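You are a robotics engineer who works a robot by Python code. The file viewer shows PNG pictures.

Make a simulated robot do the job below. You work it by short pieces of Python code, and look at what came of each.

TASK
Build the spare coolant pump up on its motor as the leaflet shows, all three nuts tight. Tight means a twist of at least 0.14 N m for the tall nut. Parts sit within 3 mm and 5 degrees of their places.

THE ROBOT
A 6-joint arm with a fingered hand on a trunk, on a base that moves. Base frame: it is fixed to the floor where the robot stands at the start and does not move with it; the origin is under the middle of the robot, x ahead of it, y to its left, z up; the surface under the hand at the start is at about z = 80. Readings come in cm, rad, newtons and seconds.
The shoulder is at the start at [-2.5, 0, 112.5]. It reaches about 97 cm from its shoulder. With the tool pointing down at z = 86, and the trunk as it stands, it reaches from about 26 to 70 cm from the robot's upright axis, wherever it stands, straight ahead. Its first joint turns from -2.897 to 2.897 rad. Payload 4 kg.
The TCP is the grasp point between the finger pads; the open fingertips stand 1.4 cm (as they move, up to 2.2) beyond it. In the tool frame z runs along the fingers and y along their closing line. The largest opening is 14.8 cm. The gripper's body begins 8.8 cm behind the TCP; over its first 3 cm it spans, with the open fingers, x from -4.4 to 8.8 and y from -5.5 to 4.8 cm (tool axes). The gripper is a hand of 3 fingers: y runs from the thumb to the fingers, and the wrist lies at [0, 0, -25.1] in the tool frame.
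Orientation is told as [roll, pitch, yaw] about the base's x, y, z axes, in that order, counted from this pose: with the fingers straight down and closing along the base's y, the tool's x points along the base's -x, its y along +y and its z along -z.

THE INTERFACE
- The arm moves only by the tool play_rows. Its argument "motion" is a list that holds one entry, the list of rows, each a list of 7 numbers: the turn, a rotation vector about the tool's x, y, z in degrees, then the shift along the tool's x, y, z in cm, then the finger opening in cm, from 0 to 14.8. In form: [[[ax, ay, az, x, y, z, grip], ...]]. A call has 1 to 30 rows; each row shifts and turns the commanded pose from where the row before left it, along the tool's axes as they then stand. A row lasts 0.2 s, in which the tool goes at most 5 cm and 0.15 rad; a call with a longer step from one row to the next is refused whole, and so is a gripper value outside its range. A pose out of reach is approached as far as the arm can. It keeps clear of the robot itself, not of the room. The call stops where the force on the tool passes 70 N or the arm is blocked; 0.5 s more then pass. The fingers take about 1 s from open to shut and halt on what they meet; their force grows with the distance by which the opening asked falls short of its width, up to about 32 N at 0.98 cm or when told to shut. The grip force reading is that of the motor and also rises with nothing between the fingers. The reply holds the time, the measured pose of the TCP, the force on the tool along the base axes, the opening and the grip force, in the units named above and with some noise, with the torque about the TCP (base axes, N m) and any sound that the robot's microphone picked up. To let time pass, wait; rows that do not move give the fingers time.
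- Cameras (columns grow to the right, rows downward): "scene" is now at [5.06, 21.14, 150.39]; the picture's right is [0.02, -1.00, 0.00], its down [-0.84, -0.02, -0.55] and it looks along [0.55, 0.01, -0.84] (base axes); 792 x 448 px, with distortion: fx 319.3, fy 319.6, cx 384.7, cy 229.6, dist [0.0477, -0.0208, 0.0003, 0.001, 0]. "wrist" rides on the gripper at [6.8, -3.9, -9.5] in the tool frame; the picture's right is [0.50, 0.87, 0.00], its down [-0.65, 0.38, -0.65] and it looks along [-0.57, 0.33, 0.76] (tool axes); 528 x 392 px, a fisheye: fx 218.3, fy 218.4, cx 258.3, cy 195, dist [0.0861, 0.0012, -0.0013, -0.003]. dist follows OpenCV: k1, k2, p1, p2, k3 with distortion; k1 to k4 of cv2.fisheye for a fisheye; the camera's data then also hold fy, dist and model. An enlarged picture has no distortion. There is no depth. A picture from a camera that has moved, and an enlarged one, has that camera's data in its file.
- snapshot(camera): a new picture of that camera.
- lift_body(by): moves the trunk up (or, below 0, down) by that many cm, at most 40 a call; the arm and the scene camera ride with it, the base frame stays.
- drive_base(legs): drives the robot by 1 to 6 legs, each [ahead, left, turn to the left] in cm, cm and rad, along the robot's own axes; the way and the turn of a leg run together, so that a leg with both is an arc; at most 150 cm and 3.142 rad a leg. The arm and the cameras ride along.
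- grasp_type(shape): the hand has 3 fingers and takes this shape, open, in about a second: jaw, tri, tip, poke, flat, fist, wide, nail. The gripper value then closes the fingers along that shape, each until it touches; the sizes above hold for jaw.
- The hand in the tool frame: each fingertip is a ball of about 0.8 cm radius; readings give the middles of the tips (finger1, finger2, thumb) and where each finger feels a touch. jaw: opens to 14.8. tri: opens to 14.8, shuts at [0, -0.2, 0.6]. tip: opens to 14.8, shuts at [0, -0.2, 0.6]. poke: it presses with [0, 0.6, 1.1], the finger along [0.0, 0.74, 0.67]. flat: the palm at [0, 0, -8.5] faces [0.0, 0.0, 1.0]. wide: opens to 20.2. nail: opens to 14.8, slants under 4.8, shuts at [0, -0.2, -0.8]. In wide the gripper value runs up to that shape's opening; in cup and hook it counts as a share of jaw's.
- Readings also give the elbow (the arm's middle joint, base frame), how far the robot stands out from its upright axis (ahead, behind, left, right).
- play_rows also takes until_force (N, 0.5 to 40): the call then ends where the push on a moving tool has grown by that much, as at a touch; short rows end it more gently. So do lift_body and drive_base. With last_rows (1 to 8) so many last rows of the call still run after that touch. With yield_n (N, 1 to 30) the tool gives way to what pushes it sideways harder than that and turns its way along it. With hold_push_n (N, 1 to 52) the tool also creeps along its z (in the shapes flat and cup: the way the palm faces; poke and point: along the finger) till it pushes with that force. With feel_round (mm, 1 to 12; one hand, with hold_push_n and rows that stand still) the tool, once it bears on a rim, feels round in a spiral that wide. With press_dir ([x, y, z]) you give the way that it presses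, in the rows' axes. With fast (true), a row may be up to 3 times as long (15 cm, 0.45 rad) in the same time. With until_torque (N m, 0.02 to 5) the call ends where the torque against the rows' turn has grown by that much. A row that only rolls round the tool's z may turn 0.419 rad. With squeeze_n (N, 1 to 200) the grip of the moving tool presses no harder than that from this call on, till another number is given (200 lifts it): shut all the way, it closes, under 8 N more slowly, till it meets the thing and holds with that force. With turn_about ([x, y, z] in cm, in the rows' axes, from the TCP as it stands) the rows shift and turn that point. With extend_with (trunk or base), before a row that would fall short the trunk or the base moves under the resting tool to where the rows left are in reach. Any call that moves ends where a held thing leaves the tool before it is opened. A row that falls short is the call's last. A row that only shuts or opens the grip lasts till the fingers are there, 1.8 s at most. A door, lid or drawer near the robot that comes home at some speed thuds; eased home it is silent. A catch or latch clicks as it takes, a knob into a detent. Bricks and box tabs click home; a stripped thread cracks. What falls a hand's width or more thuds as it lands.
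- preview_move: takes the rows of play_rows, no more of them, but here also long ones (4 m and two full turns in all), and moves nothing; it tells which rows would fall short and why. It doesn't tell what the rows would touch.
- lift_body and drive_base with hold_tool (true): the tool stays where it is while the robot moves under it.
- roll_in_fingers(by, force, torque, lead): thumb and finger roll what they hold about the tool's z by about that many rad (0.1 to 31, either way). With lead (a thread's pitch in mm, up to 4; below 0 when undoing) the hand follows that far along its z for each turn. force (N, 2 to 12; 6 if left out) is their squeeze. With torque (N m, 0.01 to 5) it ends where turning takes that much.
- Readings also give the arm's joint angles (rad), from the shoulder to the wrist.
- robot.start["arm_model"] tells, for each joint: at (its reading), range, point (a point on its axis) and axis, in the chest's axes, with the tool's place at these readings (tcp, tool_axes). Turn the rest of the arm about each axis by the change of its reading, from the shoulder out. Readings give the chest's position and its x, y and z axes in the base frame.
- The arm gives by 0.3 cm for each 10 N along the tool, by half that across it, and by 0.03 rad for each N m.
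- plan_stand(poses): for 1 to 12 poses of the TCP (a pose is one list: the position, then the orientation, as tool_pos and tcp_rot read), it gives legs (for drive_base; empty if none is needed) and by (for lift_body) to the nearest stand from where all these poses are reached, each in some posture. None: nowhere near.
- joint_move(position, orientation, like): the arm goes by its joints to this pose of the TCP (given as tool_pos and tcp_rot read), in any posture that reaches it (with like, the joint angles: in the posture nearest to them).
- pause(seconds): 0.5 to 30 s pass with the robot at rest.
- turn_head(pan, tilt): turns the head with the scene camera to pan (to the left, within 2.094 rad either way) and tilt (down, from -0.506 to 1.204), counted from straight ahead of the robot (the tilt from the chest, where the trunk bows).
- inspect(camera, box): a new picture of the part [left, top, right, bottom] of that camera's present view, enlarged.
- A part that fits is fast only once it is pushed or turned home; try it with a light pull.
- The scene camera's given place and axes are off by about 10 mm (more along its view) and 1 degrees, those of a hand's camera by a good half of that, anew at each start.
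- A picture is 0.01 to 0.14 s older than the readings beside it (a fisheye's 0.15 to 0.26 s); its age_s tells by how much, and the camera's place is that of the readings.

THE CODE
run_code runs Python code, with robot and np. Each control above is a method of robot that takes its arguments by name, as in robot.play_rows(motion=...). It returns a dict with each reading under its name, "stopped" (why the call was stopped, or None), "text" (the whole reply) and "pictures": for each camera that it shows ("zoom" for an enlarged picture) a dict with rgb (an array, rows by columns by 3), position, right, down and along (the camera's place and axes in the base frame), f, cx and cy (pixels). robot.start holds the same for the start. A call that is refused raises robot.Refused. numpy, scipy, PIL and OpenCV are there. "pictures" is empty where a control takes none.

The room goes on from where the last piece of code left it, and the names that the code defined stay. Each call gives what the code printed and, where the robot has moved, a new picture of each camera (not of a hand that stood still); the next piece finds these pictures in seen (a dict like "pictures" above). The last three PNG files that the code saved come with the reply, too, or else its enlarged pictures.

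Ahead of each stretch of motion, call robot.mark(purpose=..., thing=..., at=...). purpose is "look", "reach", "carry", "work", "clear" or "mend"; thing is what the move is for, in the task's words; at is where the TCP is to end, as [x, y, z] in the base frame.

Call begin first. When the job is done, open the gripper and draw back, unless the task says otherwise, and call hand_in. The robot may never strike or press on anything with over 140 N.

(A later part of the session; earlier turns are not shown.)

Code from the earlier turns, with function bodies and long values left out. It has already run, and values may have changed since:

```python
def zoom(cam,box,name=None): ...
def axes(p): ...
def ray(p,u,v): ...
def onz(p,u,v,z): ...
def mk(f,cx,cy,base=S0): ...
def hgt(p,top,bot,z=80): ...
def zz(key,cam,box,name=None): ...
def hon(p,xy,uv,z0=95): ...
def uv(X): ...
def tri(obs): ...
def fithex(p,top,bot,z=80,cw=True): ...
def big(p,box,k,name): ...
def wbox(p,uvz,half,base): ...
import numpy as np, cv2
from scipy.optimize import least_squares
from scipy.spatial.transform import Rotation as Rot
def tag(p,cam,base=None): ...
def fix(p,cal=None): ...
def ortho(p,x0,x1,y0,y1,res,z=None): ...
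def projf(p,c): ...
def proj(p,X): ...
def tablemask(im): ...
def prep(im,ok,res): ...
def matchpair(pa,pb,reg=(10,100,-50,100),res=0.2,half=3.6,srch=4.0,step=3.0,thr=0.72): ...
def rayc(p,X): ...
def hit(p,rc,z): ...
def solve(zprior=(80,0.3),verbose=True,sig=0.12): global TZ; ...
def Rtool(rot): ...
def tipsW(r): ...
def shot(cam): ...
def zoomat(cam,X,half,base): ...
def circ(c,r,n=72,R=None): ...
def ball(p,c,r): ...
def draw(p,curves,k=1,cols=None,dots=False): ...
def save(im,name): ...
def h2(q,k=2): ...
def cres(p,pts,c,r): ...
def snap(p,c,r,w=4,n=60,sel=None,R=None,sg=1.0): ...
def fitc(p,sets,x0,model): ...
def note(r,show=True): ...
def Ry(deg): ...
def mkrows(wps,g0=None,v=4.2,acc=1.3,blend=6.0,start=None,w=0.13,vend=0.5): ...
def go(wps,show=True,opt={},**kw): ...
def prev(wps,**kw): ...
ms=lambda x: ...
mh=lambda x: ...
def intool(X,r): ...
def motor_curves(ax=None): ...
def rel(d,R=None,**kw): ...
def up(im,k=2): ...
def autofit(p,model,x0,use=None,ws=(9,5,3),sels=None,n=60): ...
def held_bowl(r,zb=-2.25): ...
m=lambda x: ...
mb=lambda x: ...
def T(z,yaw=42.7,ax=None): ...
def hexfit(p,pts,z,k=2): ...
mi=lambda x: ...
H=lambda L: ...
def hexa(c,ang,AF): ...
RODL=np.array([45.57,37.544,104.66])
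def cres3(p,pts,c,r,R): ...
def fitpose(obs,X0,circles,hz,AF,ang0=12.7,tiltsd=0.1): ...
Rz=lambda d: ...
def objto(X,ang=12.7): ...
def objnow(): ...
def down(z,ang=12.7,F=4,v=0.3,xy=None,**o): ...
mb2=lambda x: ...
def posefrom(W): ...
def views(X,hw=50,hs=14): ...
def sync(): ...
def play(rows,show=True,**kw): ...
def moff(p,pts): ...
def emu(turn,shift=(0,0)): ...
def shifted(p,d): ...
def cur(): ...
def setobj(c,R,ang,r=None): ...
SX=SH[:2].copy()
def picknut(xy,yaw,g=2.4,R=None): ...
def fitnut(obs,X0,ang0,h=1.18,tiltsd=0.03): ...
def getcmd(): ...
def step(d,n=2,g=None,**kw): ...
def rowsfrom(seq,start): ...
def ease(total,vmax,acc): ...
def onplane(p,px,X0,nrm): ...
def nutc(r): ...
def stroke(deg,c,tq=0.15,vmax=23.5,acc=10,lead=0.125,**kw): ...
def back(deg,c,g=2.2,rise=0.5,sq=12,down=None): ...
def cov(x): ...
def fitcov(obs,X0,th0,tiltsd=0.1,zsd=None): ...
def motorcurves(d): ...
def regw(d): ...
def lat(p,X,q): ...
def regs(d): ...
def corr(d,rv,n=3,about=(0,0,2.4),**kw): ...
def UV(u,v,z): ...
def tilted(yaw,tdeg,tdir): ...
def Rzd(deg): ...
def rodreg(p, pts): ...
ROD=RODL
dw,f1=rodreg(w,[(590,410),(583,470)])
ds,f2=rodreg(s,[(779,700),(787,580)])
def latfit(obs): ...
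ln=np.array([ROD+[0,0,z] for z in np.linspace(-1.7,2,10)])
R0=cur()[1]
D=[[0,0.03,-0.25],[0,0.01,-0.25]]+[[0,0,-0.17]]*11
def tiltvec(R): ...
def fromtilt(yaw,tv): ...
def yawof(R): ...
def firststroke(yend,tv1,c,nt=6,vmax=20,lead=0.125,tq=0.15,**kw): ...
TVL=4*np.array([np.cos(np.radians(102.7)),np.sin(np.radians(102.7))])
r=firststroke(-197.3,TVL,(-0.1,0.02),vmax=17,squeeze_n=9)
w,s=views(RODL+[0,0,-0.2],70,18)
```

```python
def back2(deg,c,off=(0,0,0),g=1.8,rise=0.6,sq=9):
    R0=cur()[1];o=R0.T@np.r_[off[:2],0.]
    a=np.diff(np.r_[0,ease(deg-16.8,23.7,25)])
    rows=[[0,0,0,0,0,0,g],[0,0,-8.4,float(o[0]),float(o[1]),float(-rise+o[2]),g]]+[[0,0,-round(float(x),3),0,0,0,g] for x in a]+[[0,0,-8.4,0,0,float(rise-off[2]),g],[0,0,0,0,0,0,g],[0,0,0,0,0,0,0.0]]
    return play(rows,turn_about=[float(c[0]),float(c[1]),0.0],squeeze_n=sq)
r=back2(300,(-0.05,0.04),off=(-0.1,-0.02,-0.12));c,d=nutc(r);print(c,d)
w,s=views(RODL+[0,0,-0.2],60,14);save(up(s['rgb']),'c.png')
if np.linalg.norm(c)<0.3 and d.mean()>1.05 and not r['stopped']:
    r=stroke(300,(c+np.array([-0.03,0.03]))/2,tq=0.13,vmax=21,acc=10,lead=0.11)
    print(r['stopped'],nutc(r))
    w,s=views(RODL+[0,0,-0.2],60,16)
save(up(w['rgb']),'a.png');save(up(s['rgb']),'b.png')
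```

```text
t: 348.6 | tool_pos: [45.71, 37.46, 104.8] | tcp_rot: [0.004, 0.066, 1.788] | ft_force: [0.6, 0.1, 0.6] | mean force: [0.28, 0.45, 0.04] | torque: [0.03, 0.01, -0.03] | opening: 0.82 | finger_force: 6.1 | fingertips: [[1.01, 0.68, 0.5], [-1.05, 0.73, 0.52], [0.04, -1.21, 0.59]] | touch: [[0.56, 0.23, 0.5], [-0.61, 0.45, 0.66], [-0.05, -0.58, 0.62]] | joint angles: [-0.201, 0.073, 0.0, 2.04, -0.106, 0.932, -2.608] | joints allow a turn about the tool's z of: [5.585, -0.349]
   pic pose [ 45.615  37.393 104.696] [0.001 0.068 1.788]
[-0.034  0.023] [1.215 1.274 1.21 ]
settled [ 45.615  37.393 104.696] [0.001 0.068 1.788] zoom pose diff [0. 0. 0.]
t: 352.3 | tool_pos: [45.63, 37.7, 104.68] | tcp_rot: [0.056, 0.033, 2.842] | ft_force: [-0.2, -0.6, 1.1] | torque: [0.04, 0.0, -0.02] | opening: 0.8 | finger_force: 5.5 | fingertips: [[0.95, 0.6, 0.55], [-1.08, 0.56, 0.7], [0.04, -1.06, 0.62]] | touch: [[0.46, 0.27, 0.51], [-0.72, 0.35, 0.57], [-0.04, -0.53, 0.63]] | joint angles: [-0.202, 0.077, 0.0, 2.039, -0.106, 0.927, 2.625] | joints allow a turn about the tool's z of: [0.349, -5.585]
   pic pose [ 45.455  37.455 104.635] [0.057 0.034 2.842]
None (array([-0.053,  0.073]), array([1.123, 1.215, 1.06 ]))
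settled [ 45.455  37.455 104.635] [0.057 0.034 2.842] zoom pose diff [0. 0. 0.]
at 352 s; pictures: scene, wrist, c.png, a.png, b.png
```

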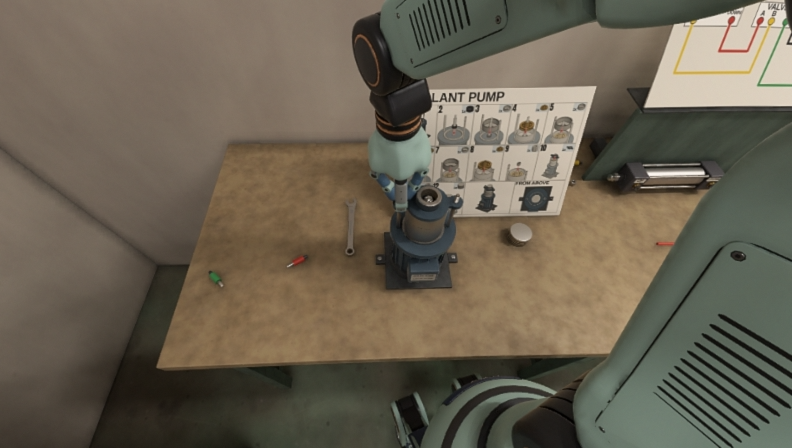

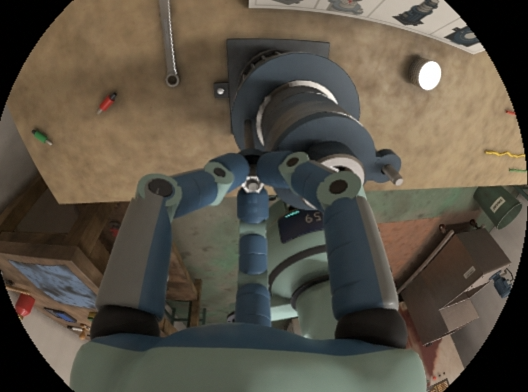

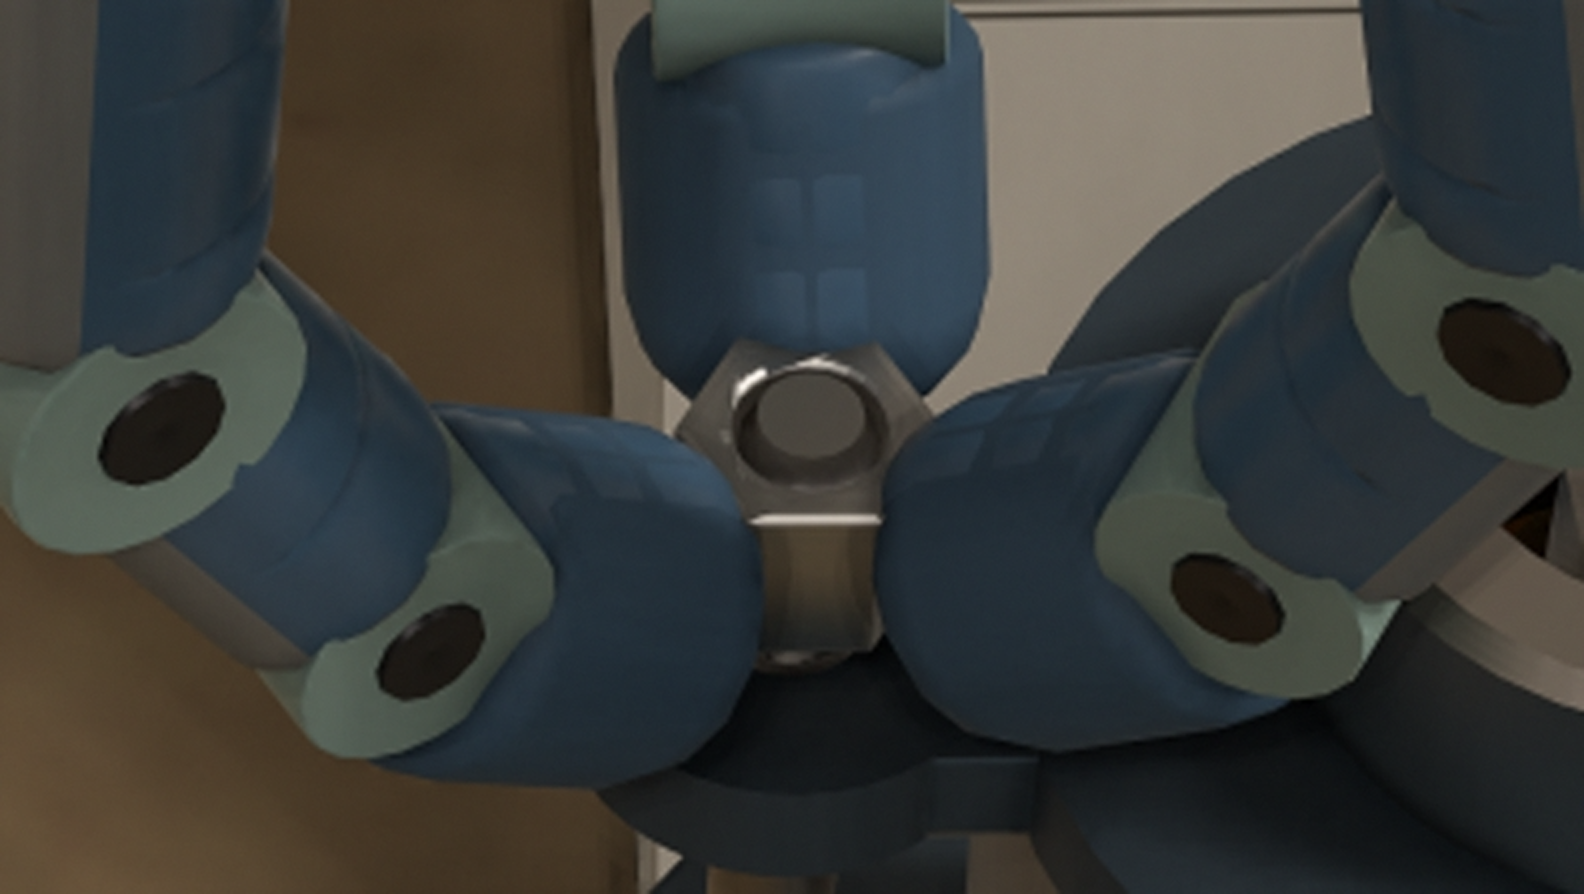

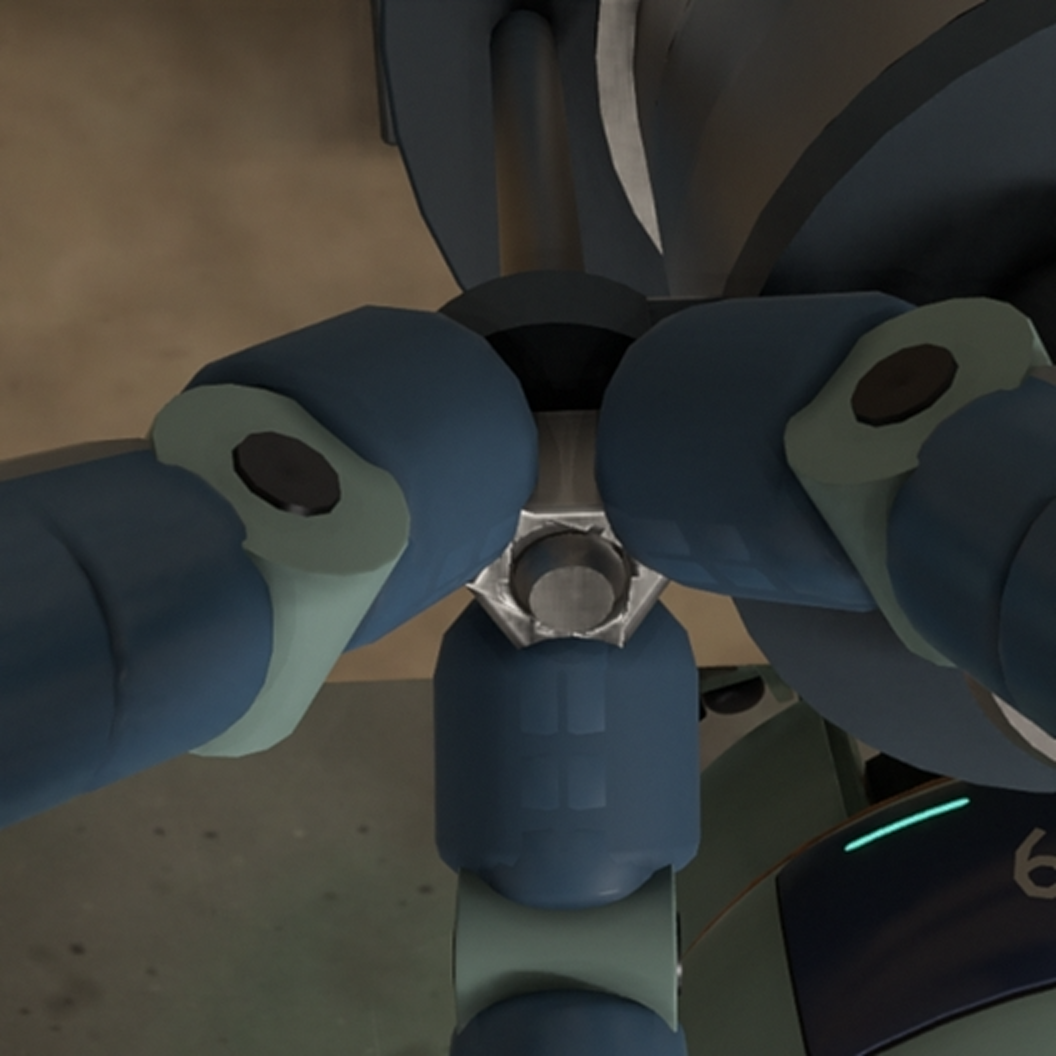

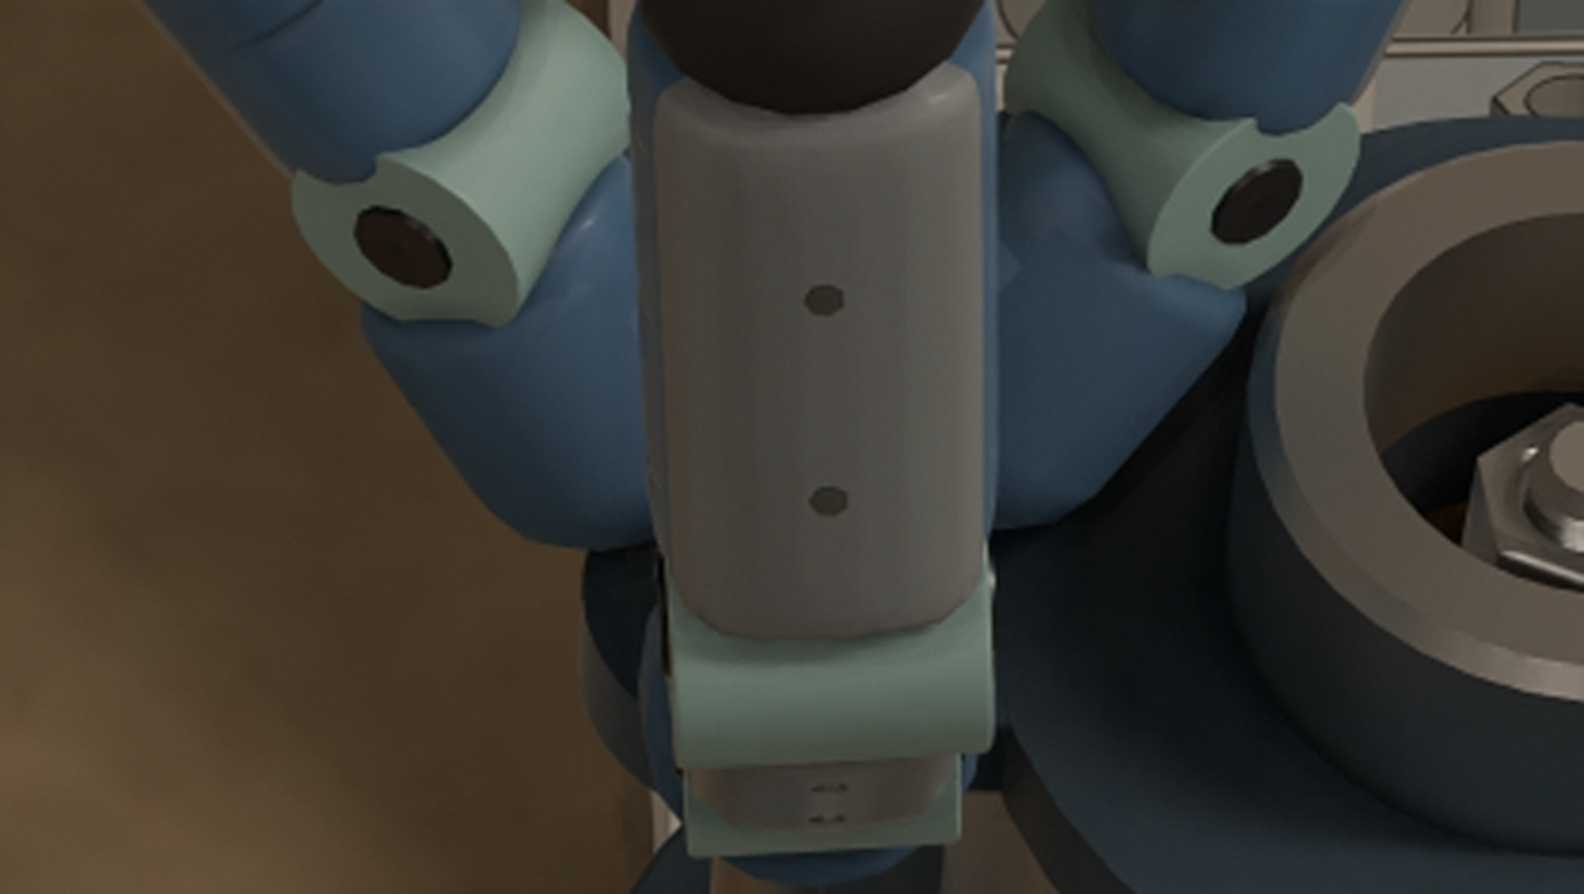

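```python
for k,(vm,dz) in enumerate([(21,0.12),(14,0.08)]):
    r=back2(300,(-0.04,0.04),off=(0,0,dz),sq=10);c,d=nutc(r);print(c,d)
    w,s=views(RODL+[0,0,-0.4],60,12);save(up(s['rgb']),'c.png')
    if not(np.linalg.norm(c)<0.3 and d.mean()>1.05 and not r['stopped']): break
    r=stroke(300,(c+np.array([-0.03,0.03]))/2,tq=0.12,vmax=vm,acc=10,lead=0.11)
    print(r['stopped'],nutc(r))
    if r['stopped']: break
w,s=views(RODL+[0,0,-0.4],60,16)
save(up(w['rgb']),'a.png');save(up(s['rgb']),'b.png')
```

```text
t: 357.4 | tool_pos: [45.52, 37.59, 104.9] | tcp_rot: [0.002, 0.068, 1.788] | ft_force: [0.0, 0.7, -0.5] | mean force: [0.19, 0.34, 0.14] | torque: [0.04, -0.05, -0.03] | opening: 0.84 | finger_force: 8.2 | fingertips: [[1.1, 0.57, 0.55], [-1.08, 0.56, 0.7], [-0.03, -1.24, 0.6]] | touch: [[0.61, 0.25, 0.51], [-0.57, 0.4, 0.54], [0.04, -0.56, 0.59]] | joint angles: [-0.202, 0.073, 0.0, 2.039, -0.108, 0.935, -2.606] | joints allow a turn about the tool's z of: [5.585, -0.349]
   pic pose [ 45.568  37.497 104.791] [-0.001  0.069  1.79 ]
[ 0.013 -0.009] [1.238 1.215 1.24 ]
settled [ 45.568  37.497 104.791] [-0.001  0.069  1.79 ] zoom pose diff [0. 0. 0.]
t: 361.1 | tool_pos: [45.55, 37.61, 104.65] | tcp_rot: [0.058, 0.036, 2.848] | ft_force: [-2.3, 1.2, -0.7] | torque: [-0.02, 0.04, -0.01] | opening: 0.89 | finger_force: 7.6 | fingertips: [[0.95, 0.54, 0.52], [-1.08, 0.56, 0.7], [-0.03, -1.24, 0.6]] | touch: [[0.44, 0.43, 0.53], [-0.65, 0.28, 0.56], [0.04, -0.6, 0.58]] | joint angles: [-0.202, 0.075, 0.0, 2.04, -0.108, 0.929, 2.623] | joints allow a turn about the tool's z of: [0.349, -5.585]
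   pic pose [ 45.626  37.46  104.807] [0.056 0.036 2.845]
None (array([-0.071, -0.057]), array([1.093, 1.215, 1.24 ]))
t: 366.3 | tool_pos: [45.73, 37.46, 104.74] | tcp_rot: [0.002, 0.069, 1.791] | ft_force: [-1.4, 0.7, -0.1] | mean force: [-0.14, 0.3, 0.22] | torque: [0.05, -0.01, -0.03] | opening: 0.99 | finger_force: 7.0 | fingertips: [[0.97, 0.59, 0.56], [-1.19, 0.66, 0.62], [-0.03, -1.24, 0.6]] | touch: [[0.51, 0.26, 0.48], [-0.7, 0.42, 0.68], [-0.02, -0.55, 0.56]] | joint angles: [-0.199, 0.073, 0.0, 2.039, -0.108, 0.932, -2.609] | joints allow a turn about the tool's z of: [5.585, -0.349]
   pic pose [ 45.522  37.431 104.706] [0.001 0.069 1.792]
[-0.13   0.005] [1.135 1.361 1.24 ]
settled [ 45.522  37.431 104.706] [0.001 0.069 1.792] zoom pose diff [0. 0. 0.]
t: 371.5 | tool_pos: [45.7, 37.48, 104.79] | tcp_rot: [0.058, 0.035, 2.843] | ft_force: [1.6, 1.3, -0.5] | torque: [0.01, 0.01, 0.01] | opening: 0.9 | finger_force: 7.5 | fingertips: [[0.97, 0.59, 0.56], [-1.19, 0.65, 0.6], [-0.03, -1.24, 0.6]] | touch: [[0.5, 0.33, 0.54], [-0.65, 0.28, 0.6], [-0.06, -0.67, 0.6]] | joint angles: [-0.202, 0.073, 0.0, 2.04, -0.112, 0.929, 2.628] | joints allow a turn about the tool's z of: [0.349, -5.585]
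   pic pose [ 45.466  37.491 104.682] [0.058 0.036 2.842]
None (array([-0.127,  0.004]), array([1.135, 1.356, 1.24 ]))
settled [ 45.466  37.491 104.682] [0.058 0.036 2.842] zoom pose diff [0. 0. 0.]
at 371 s; pictures: scene, wrist, c.png, a.png, b.png
```

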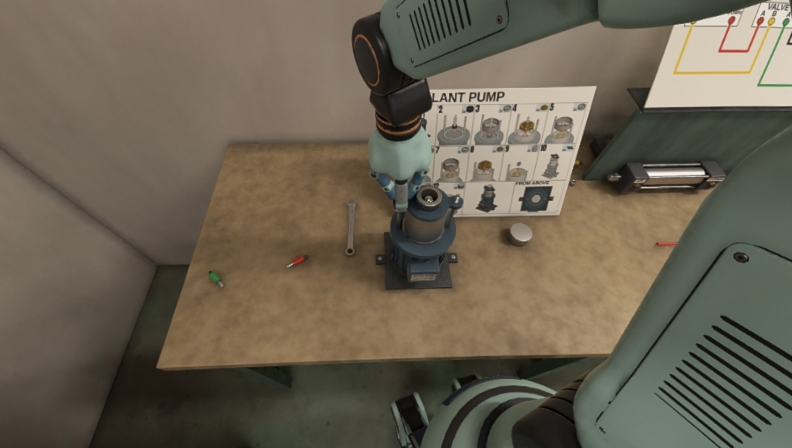

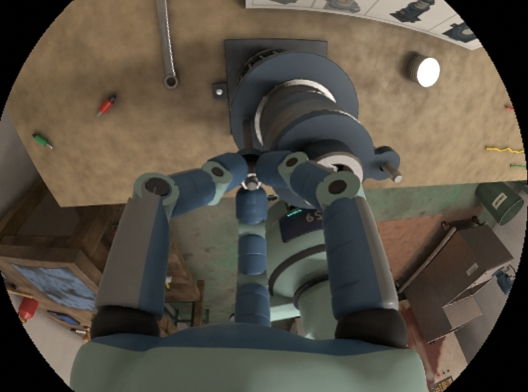

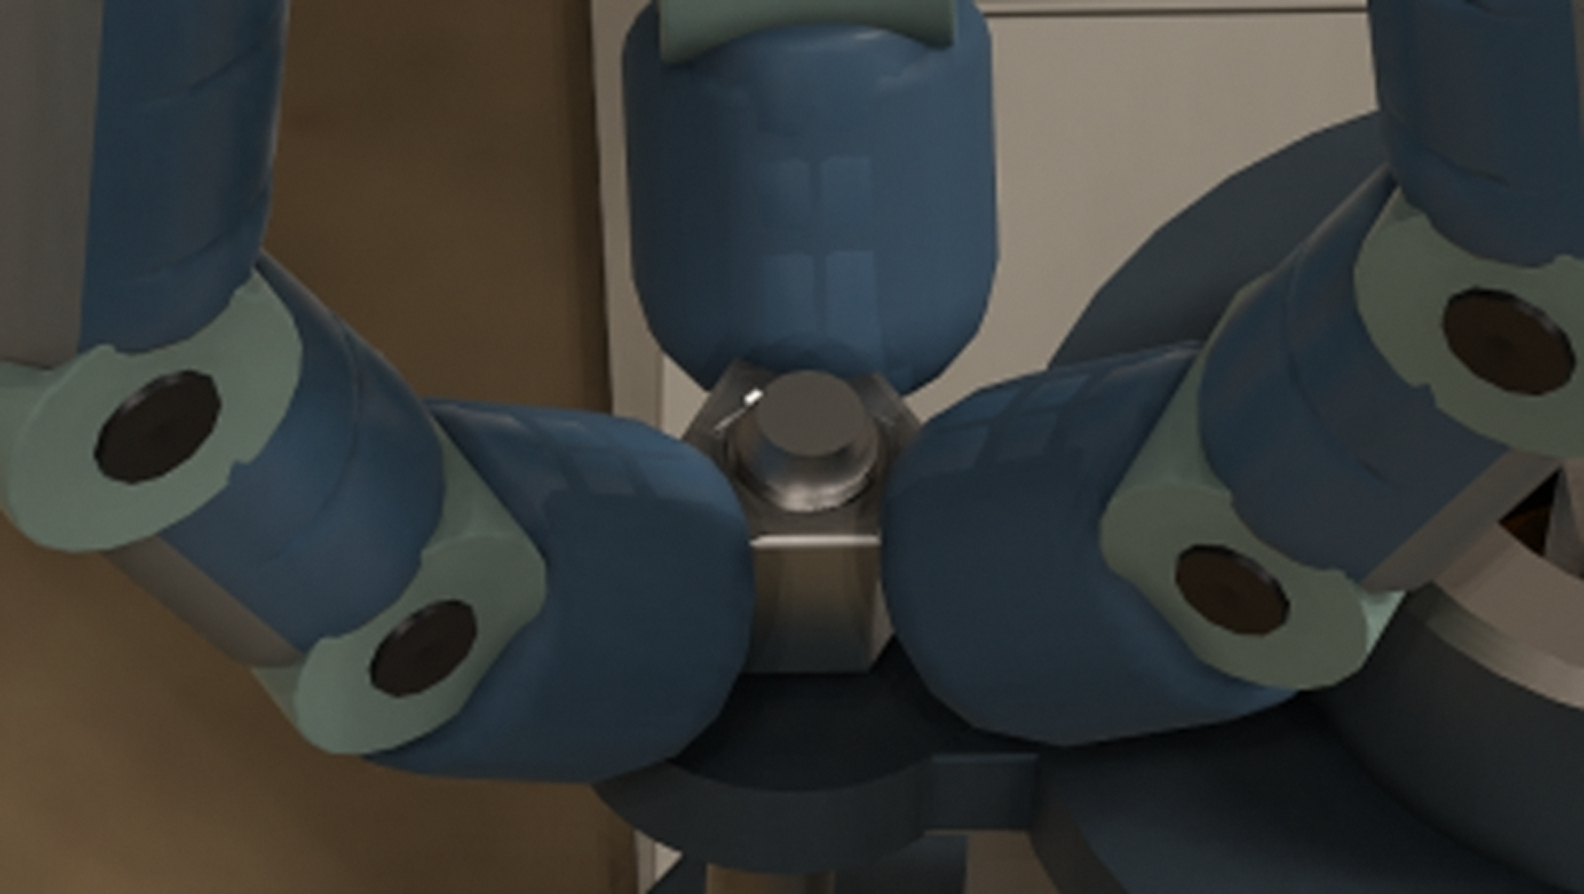

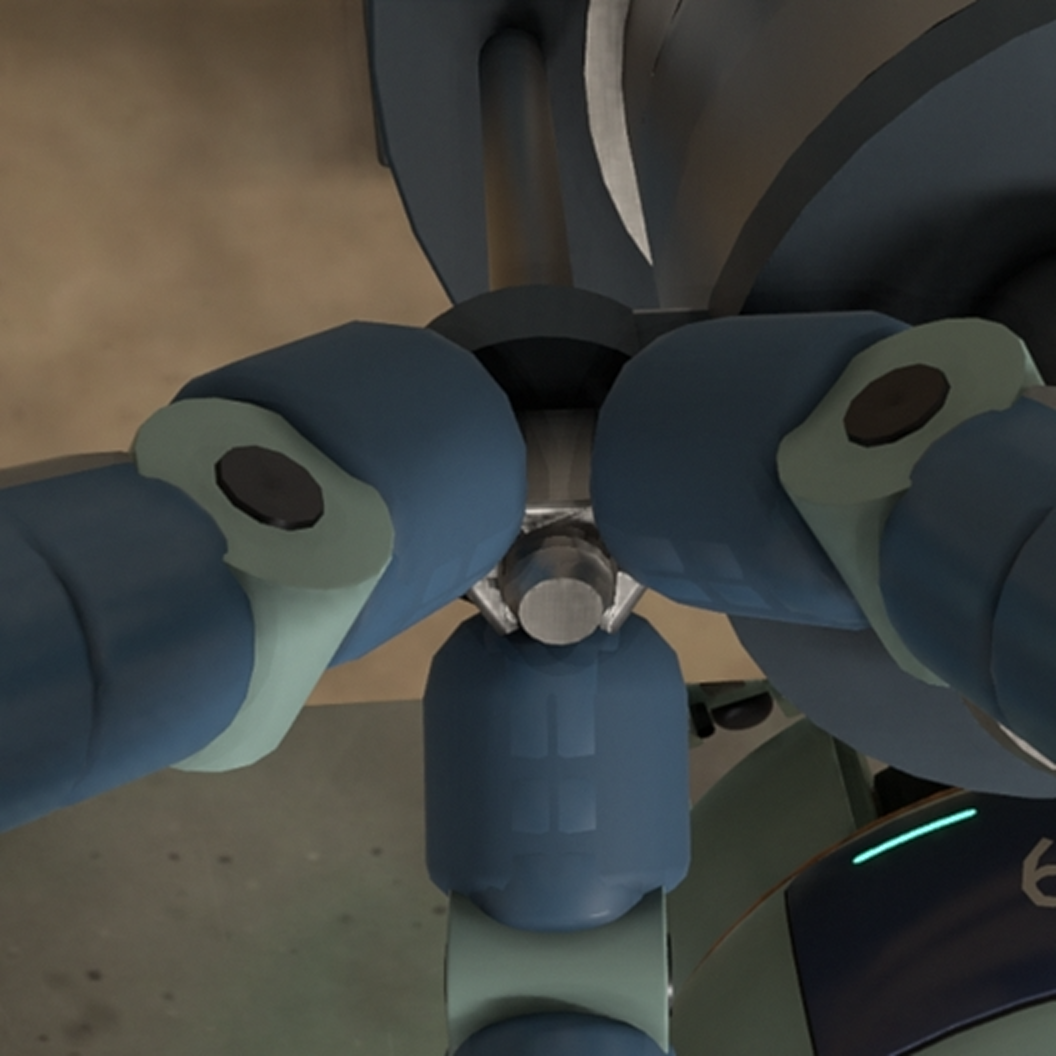

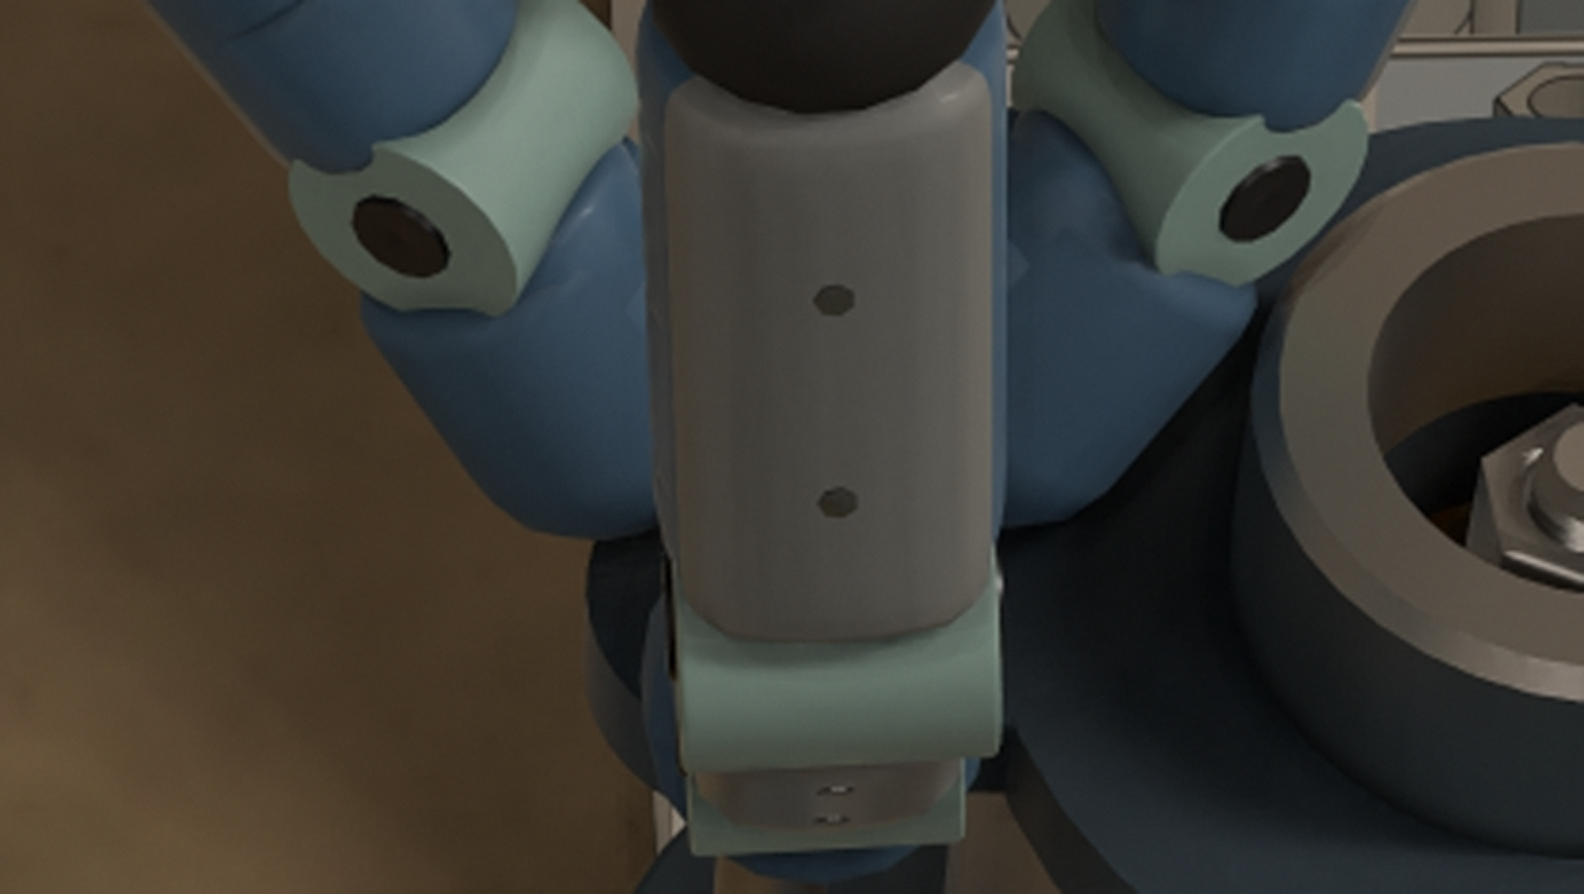

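```python
r=back2(300,(-0.06,0.02),off=(-0.03,0.02,0.0),sq=12);c,d=nutc(r);print(c,d)
w,s=views(RODL+[0,0,-0.4],60,12);save(up(s['rgb']),'c.png')
if np.linalg.norm(c)<0.3 and d.mean()>1.05 and not r['stopped']:
    r=stroke(300,(c+np.array([-0.05,0.02]))/2,tq=0.11,vmax=11,acc=8,lead=0.08)
    print(r['stopped'],nutc(r))
w,s=views(RODL+[0,0,-0.4],60,16)
save(up(w['rgb']),'a.png');save(up(s['rgb']),'b.png')
```

```text
t: 376.6 | tool_pos: [45.6, 37.48, 104.82] | tcp_rot: [0.001, 0.069, 1.792] | ft_force: [-1.5, 0.4, 0.5] | mean force: [-0.28, 0.26, 0.07] | torque: [-0.01, 0.0, -0.04] | opening: 0.72 | finger_force: 8.1 | fingertips: [[1.14, 0.61, 0.61], [-1.14, 0.61, 0.61], [-0.07, -1.14, 0.67]] | touch: [[0.54, 0.34, 0.59], [-0.57, 0.47, 0.65], [0.01, -0.59, 0.62]] | joint angles: [-0.201, 0.073, 0.0, 2.037, -0.108, 0.934, -2.611] | joints allow a turn about the tool's z of: [5.585, -0.349]
   pic pose [ 45.401  37.461 104.772] [0.001 0.068 1.794]
[0.    0.101] [1.292 1.292 1.14 ]
settled [ 45.401  37.461 104.772] [0.001 0.068 1.794] zoom pose diff [0. 0. 0.]
t: 382.8 | tool_pos: [45.51, 37.55, 104.83] | tcp_rot: [0.056, 0.033, 2.838] | ft_force: [-1.4, 2.9, -0.3] | torque: [0.01, 0.0, 0.05] | opening: 0.9 | finger_force: 12.5 | fingertips: [[1.01, 0.44, 0.5], [-1.03, 0.54, 0.68], [0.01, -1.16, 0.43]] | touch: [[0.67, 0.24, 0.59], [-0.54, 0.31, 0.59], [-0.02, -0.61, 0.62]] | joint angles: [-0.202, 0.072, 0.0, 2.042, -0.108, 0.927, 2.63] | joints allow a turn about the tool's z of: [0.349, -5.585]
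   pic pose [ 45.505  37.511 104.618] [0.055 0.035 2.839]
None (array([-0.039, -0.021]), array([1.095, 1.162, 1.16 ]))
settled [ 45.505  37.511 104.618] [0.055 0.035 2.839] zoom pose diff [0. 0. 0.]
at 383 s; pictures: scene, wrist, c.png, a.png, b.png
```

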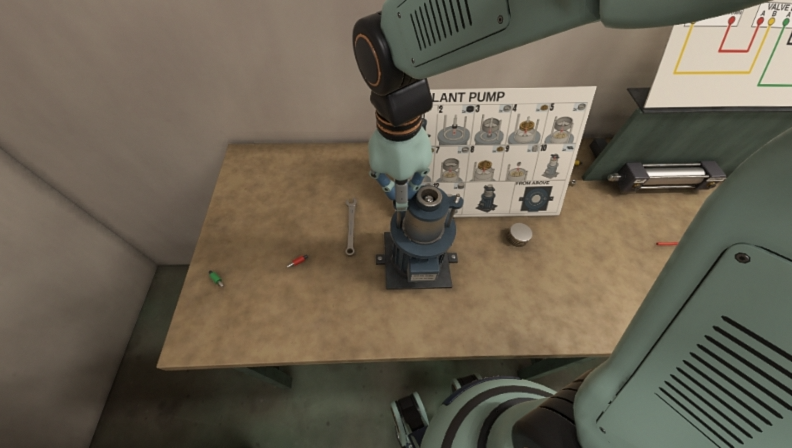

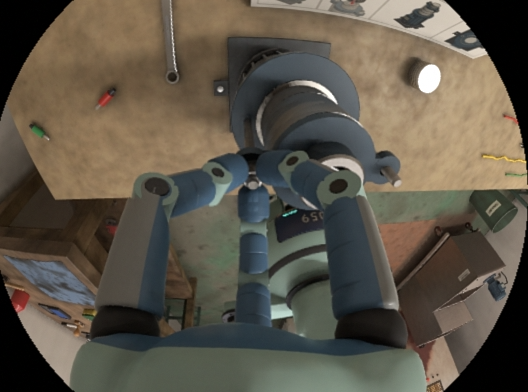

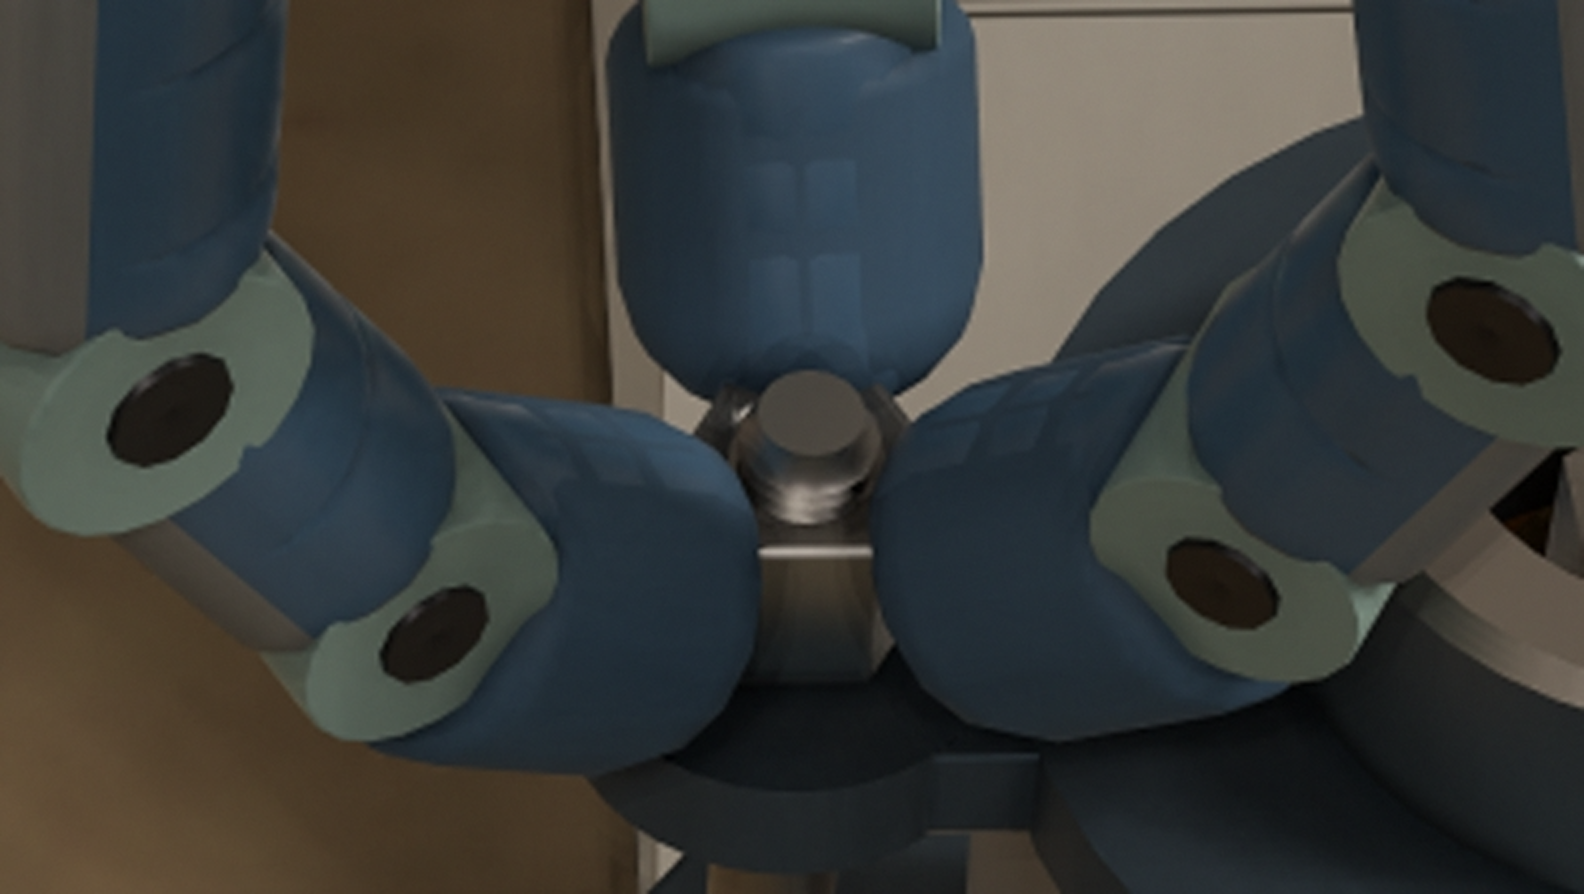

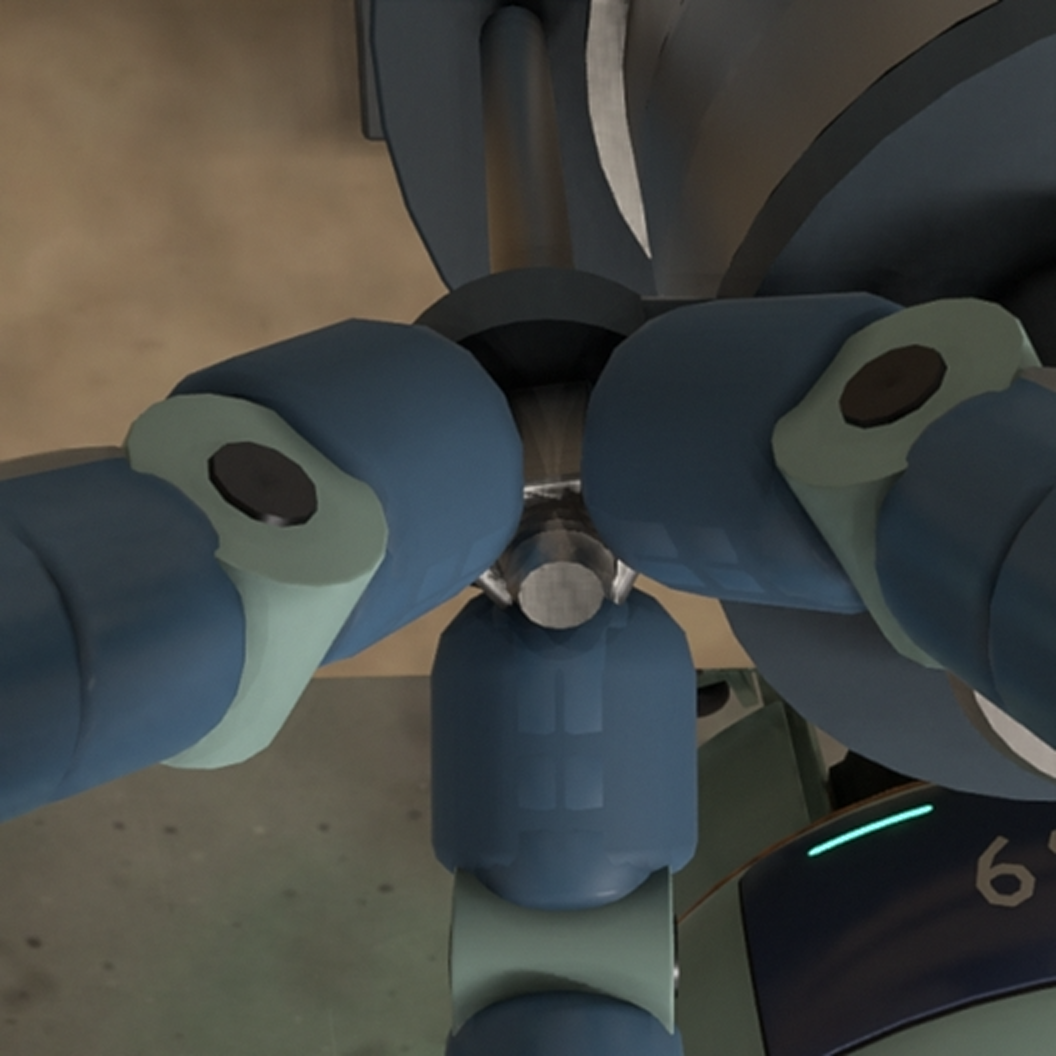

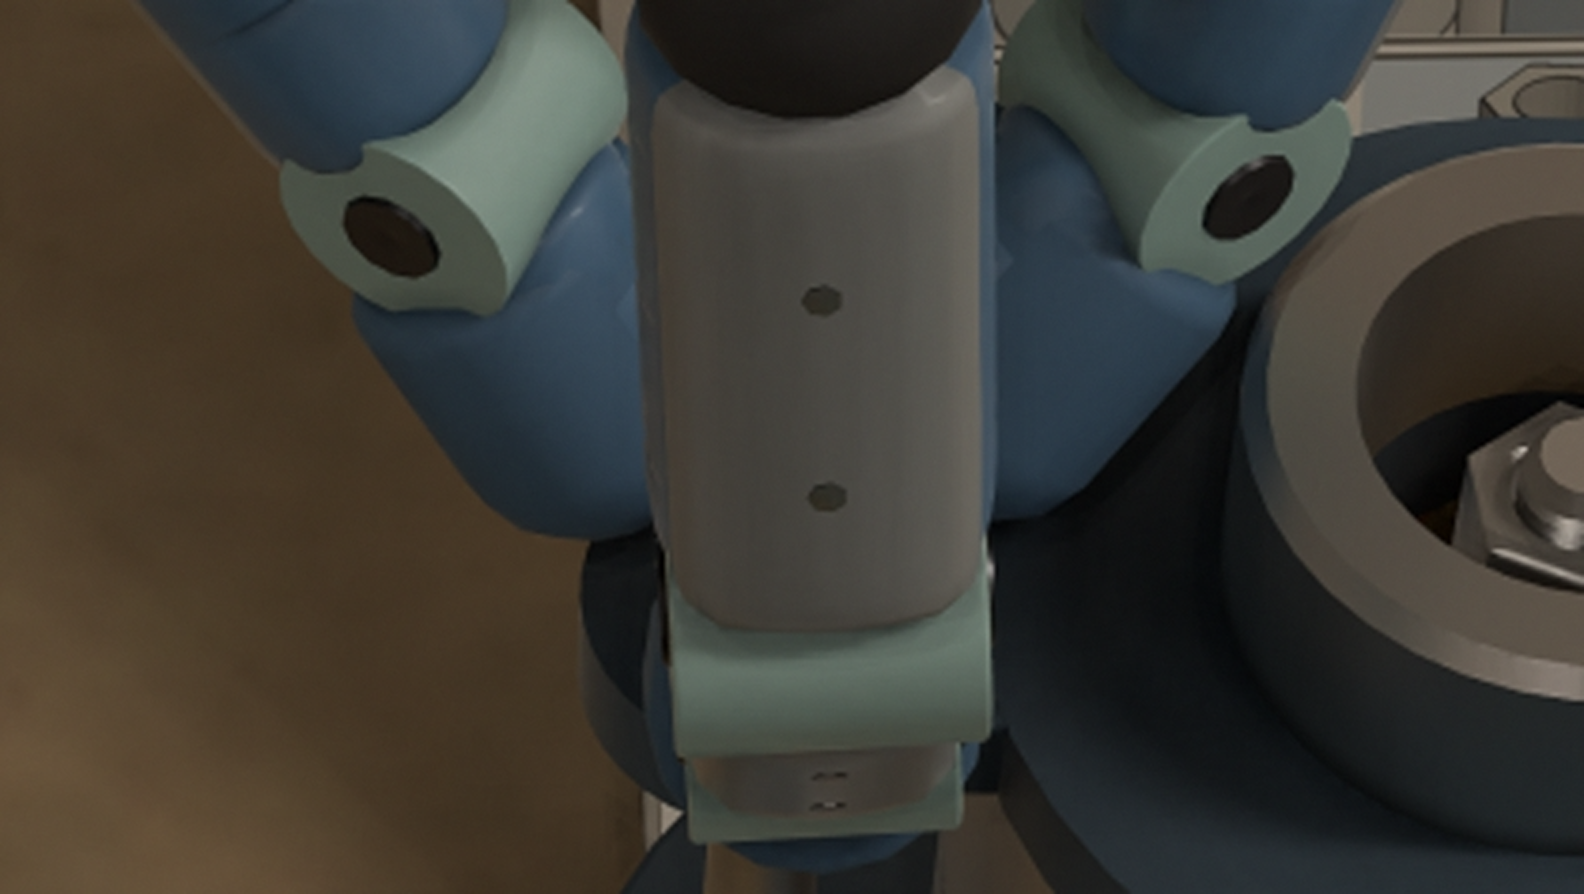

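```python
S=shot('scene');b0=zoomat('scene',np.r_[SX,102.8],26,S);save(up(b0['rgb']),'c.png')
r=back2(60,(-0.04,0.0),off=(-0.03,0.04,-0.06),sq=28,rise=0.3);c,d=nutc(r);print(c,d)
if np.linalg.norm(c)<0.3 and d.mean()>1.0 and not r['stopped']:
    r=play([[0,0,x,0,0,0,0.0] for x in [3,4,4,3,3]+[2]*22],until_torque=0.22,turn_about=[float(c[0]),float(c[1]),0])
    r2=note(robot.pause(seconds=0.5))
w,s=views(RODL+[0,0,-0.4],60,16)
save(up(w['rgb']),'a.png')
S=shot('scene');b1=zoomat('scene',np.r_[SX,102.8],26,S);save(up(b1['rgb']),'b.png')
```

```text
t: 386.3 | tool_pos: [45.62, 37.65, 105.01] | tcp_rot: [0.064, -0.033, -2.393] | ft_force: [2.4, -0.6, 7.5] | mean force: [0.65, -0.12, 1.94] | torque: [-0.05, -0.02, 0.07] | opening: 1.04 | finger_force: 27.5 | fingertips: [[0.59, 0.28, 0.3], [-0.66, 0.58, 0.46], [0.0, -0.64, 0.22]] | touch: [[0.21, 0.48, 1.15], [-0.65, 0.17, 1.11], [-0.17, -0.76, 1.15]] | joint angles: [-0.206, 0.072, 0.0, 2.033, -0.113, 0.939, 1.583] | joints allow a turn about the tool's z of: [1.396, -4.538]
   pic pose [ 45.576  37.495 105.085] [ 0.062 -0.034 -2.394]
[-0.122  0.078] [0.651 0.862 0.64 ]
settled [ 45.576  37.495 105.085] [ 0.062 -0.034 -2.394] zoom pose diff [0. 0. 0.]
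at 386 s; pictures: scene, wrist, c.png, a.png, b.png
```

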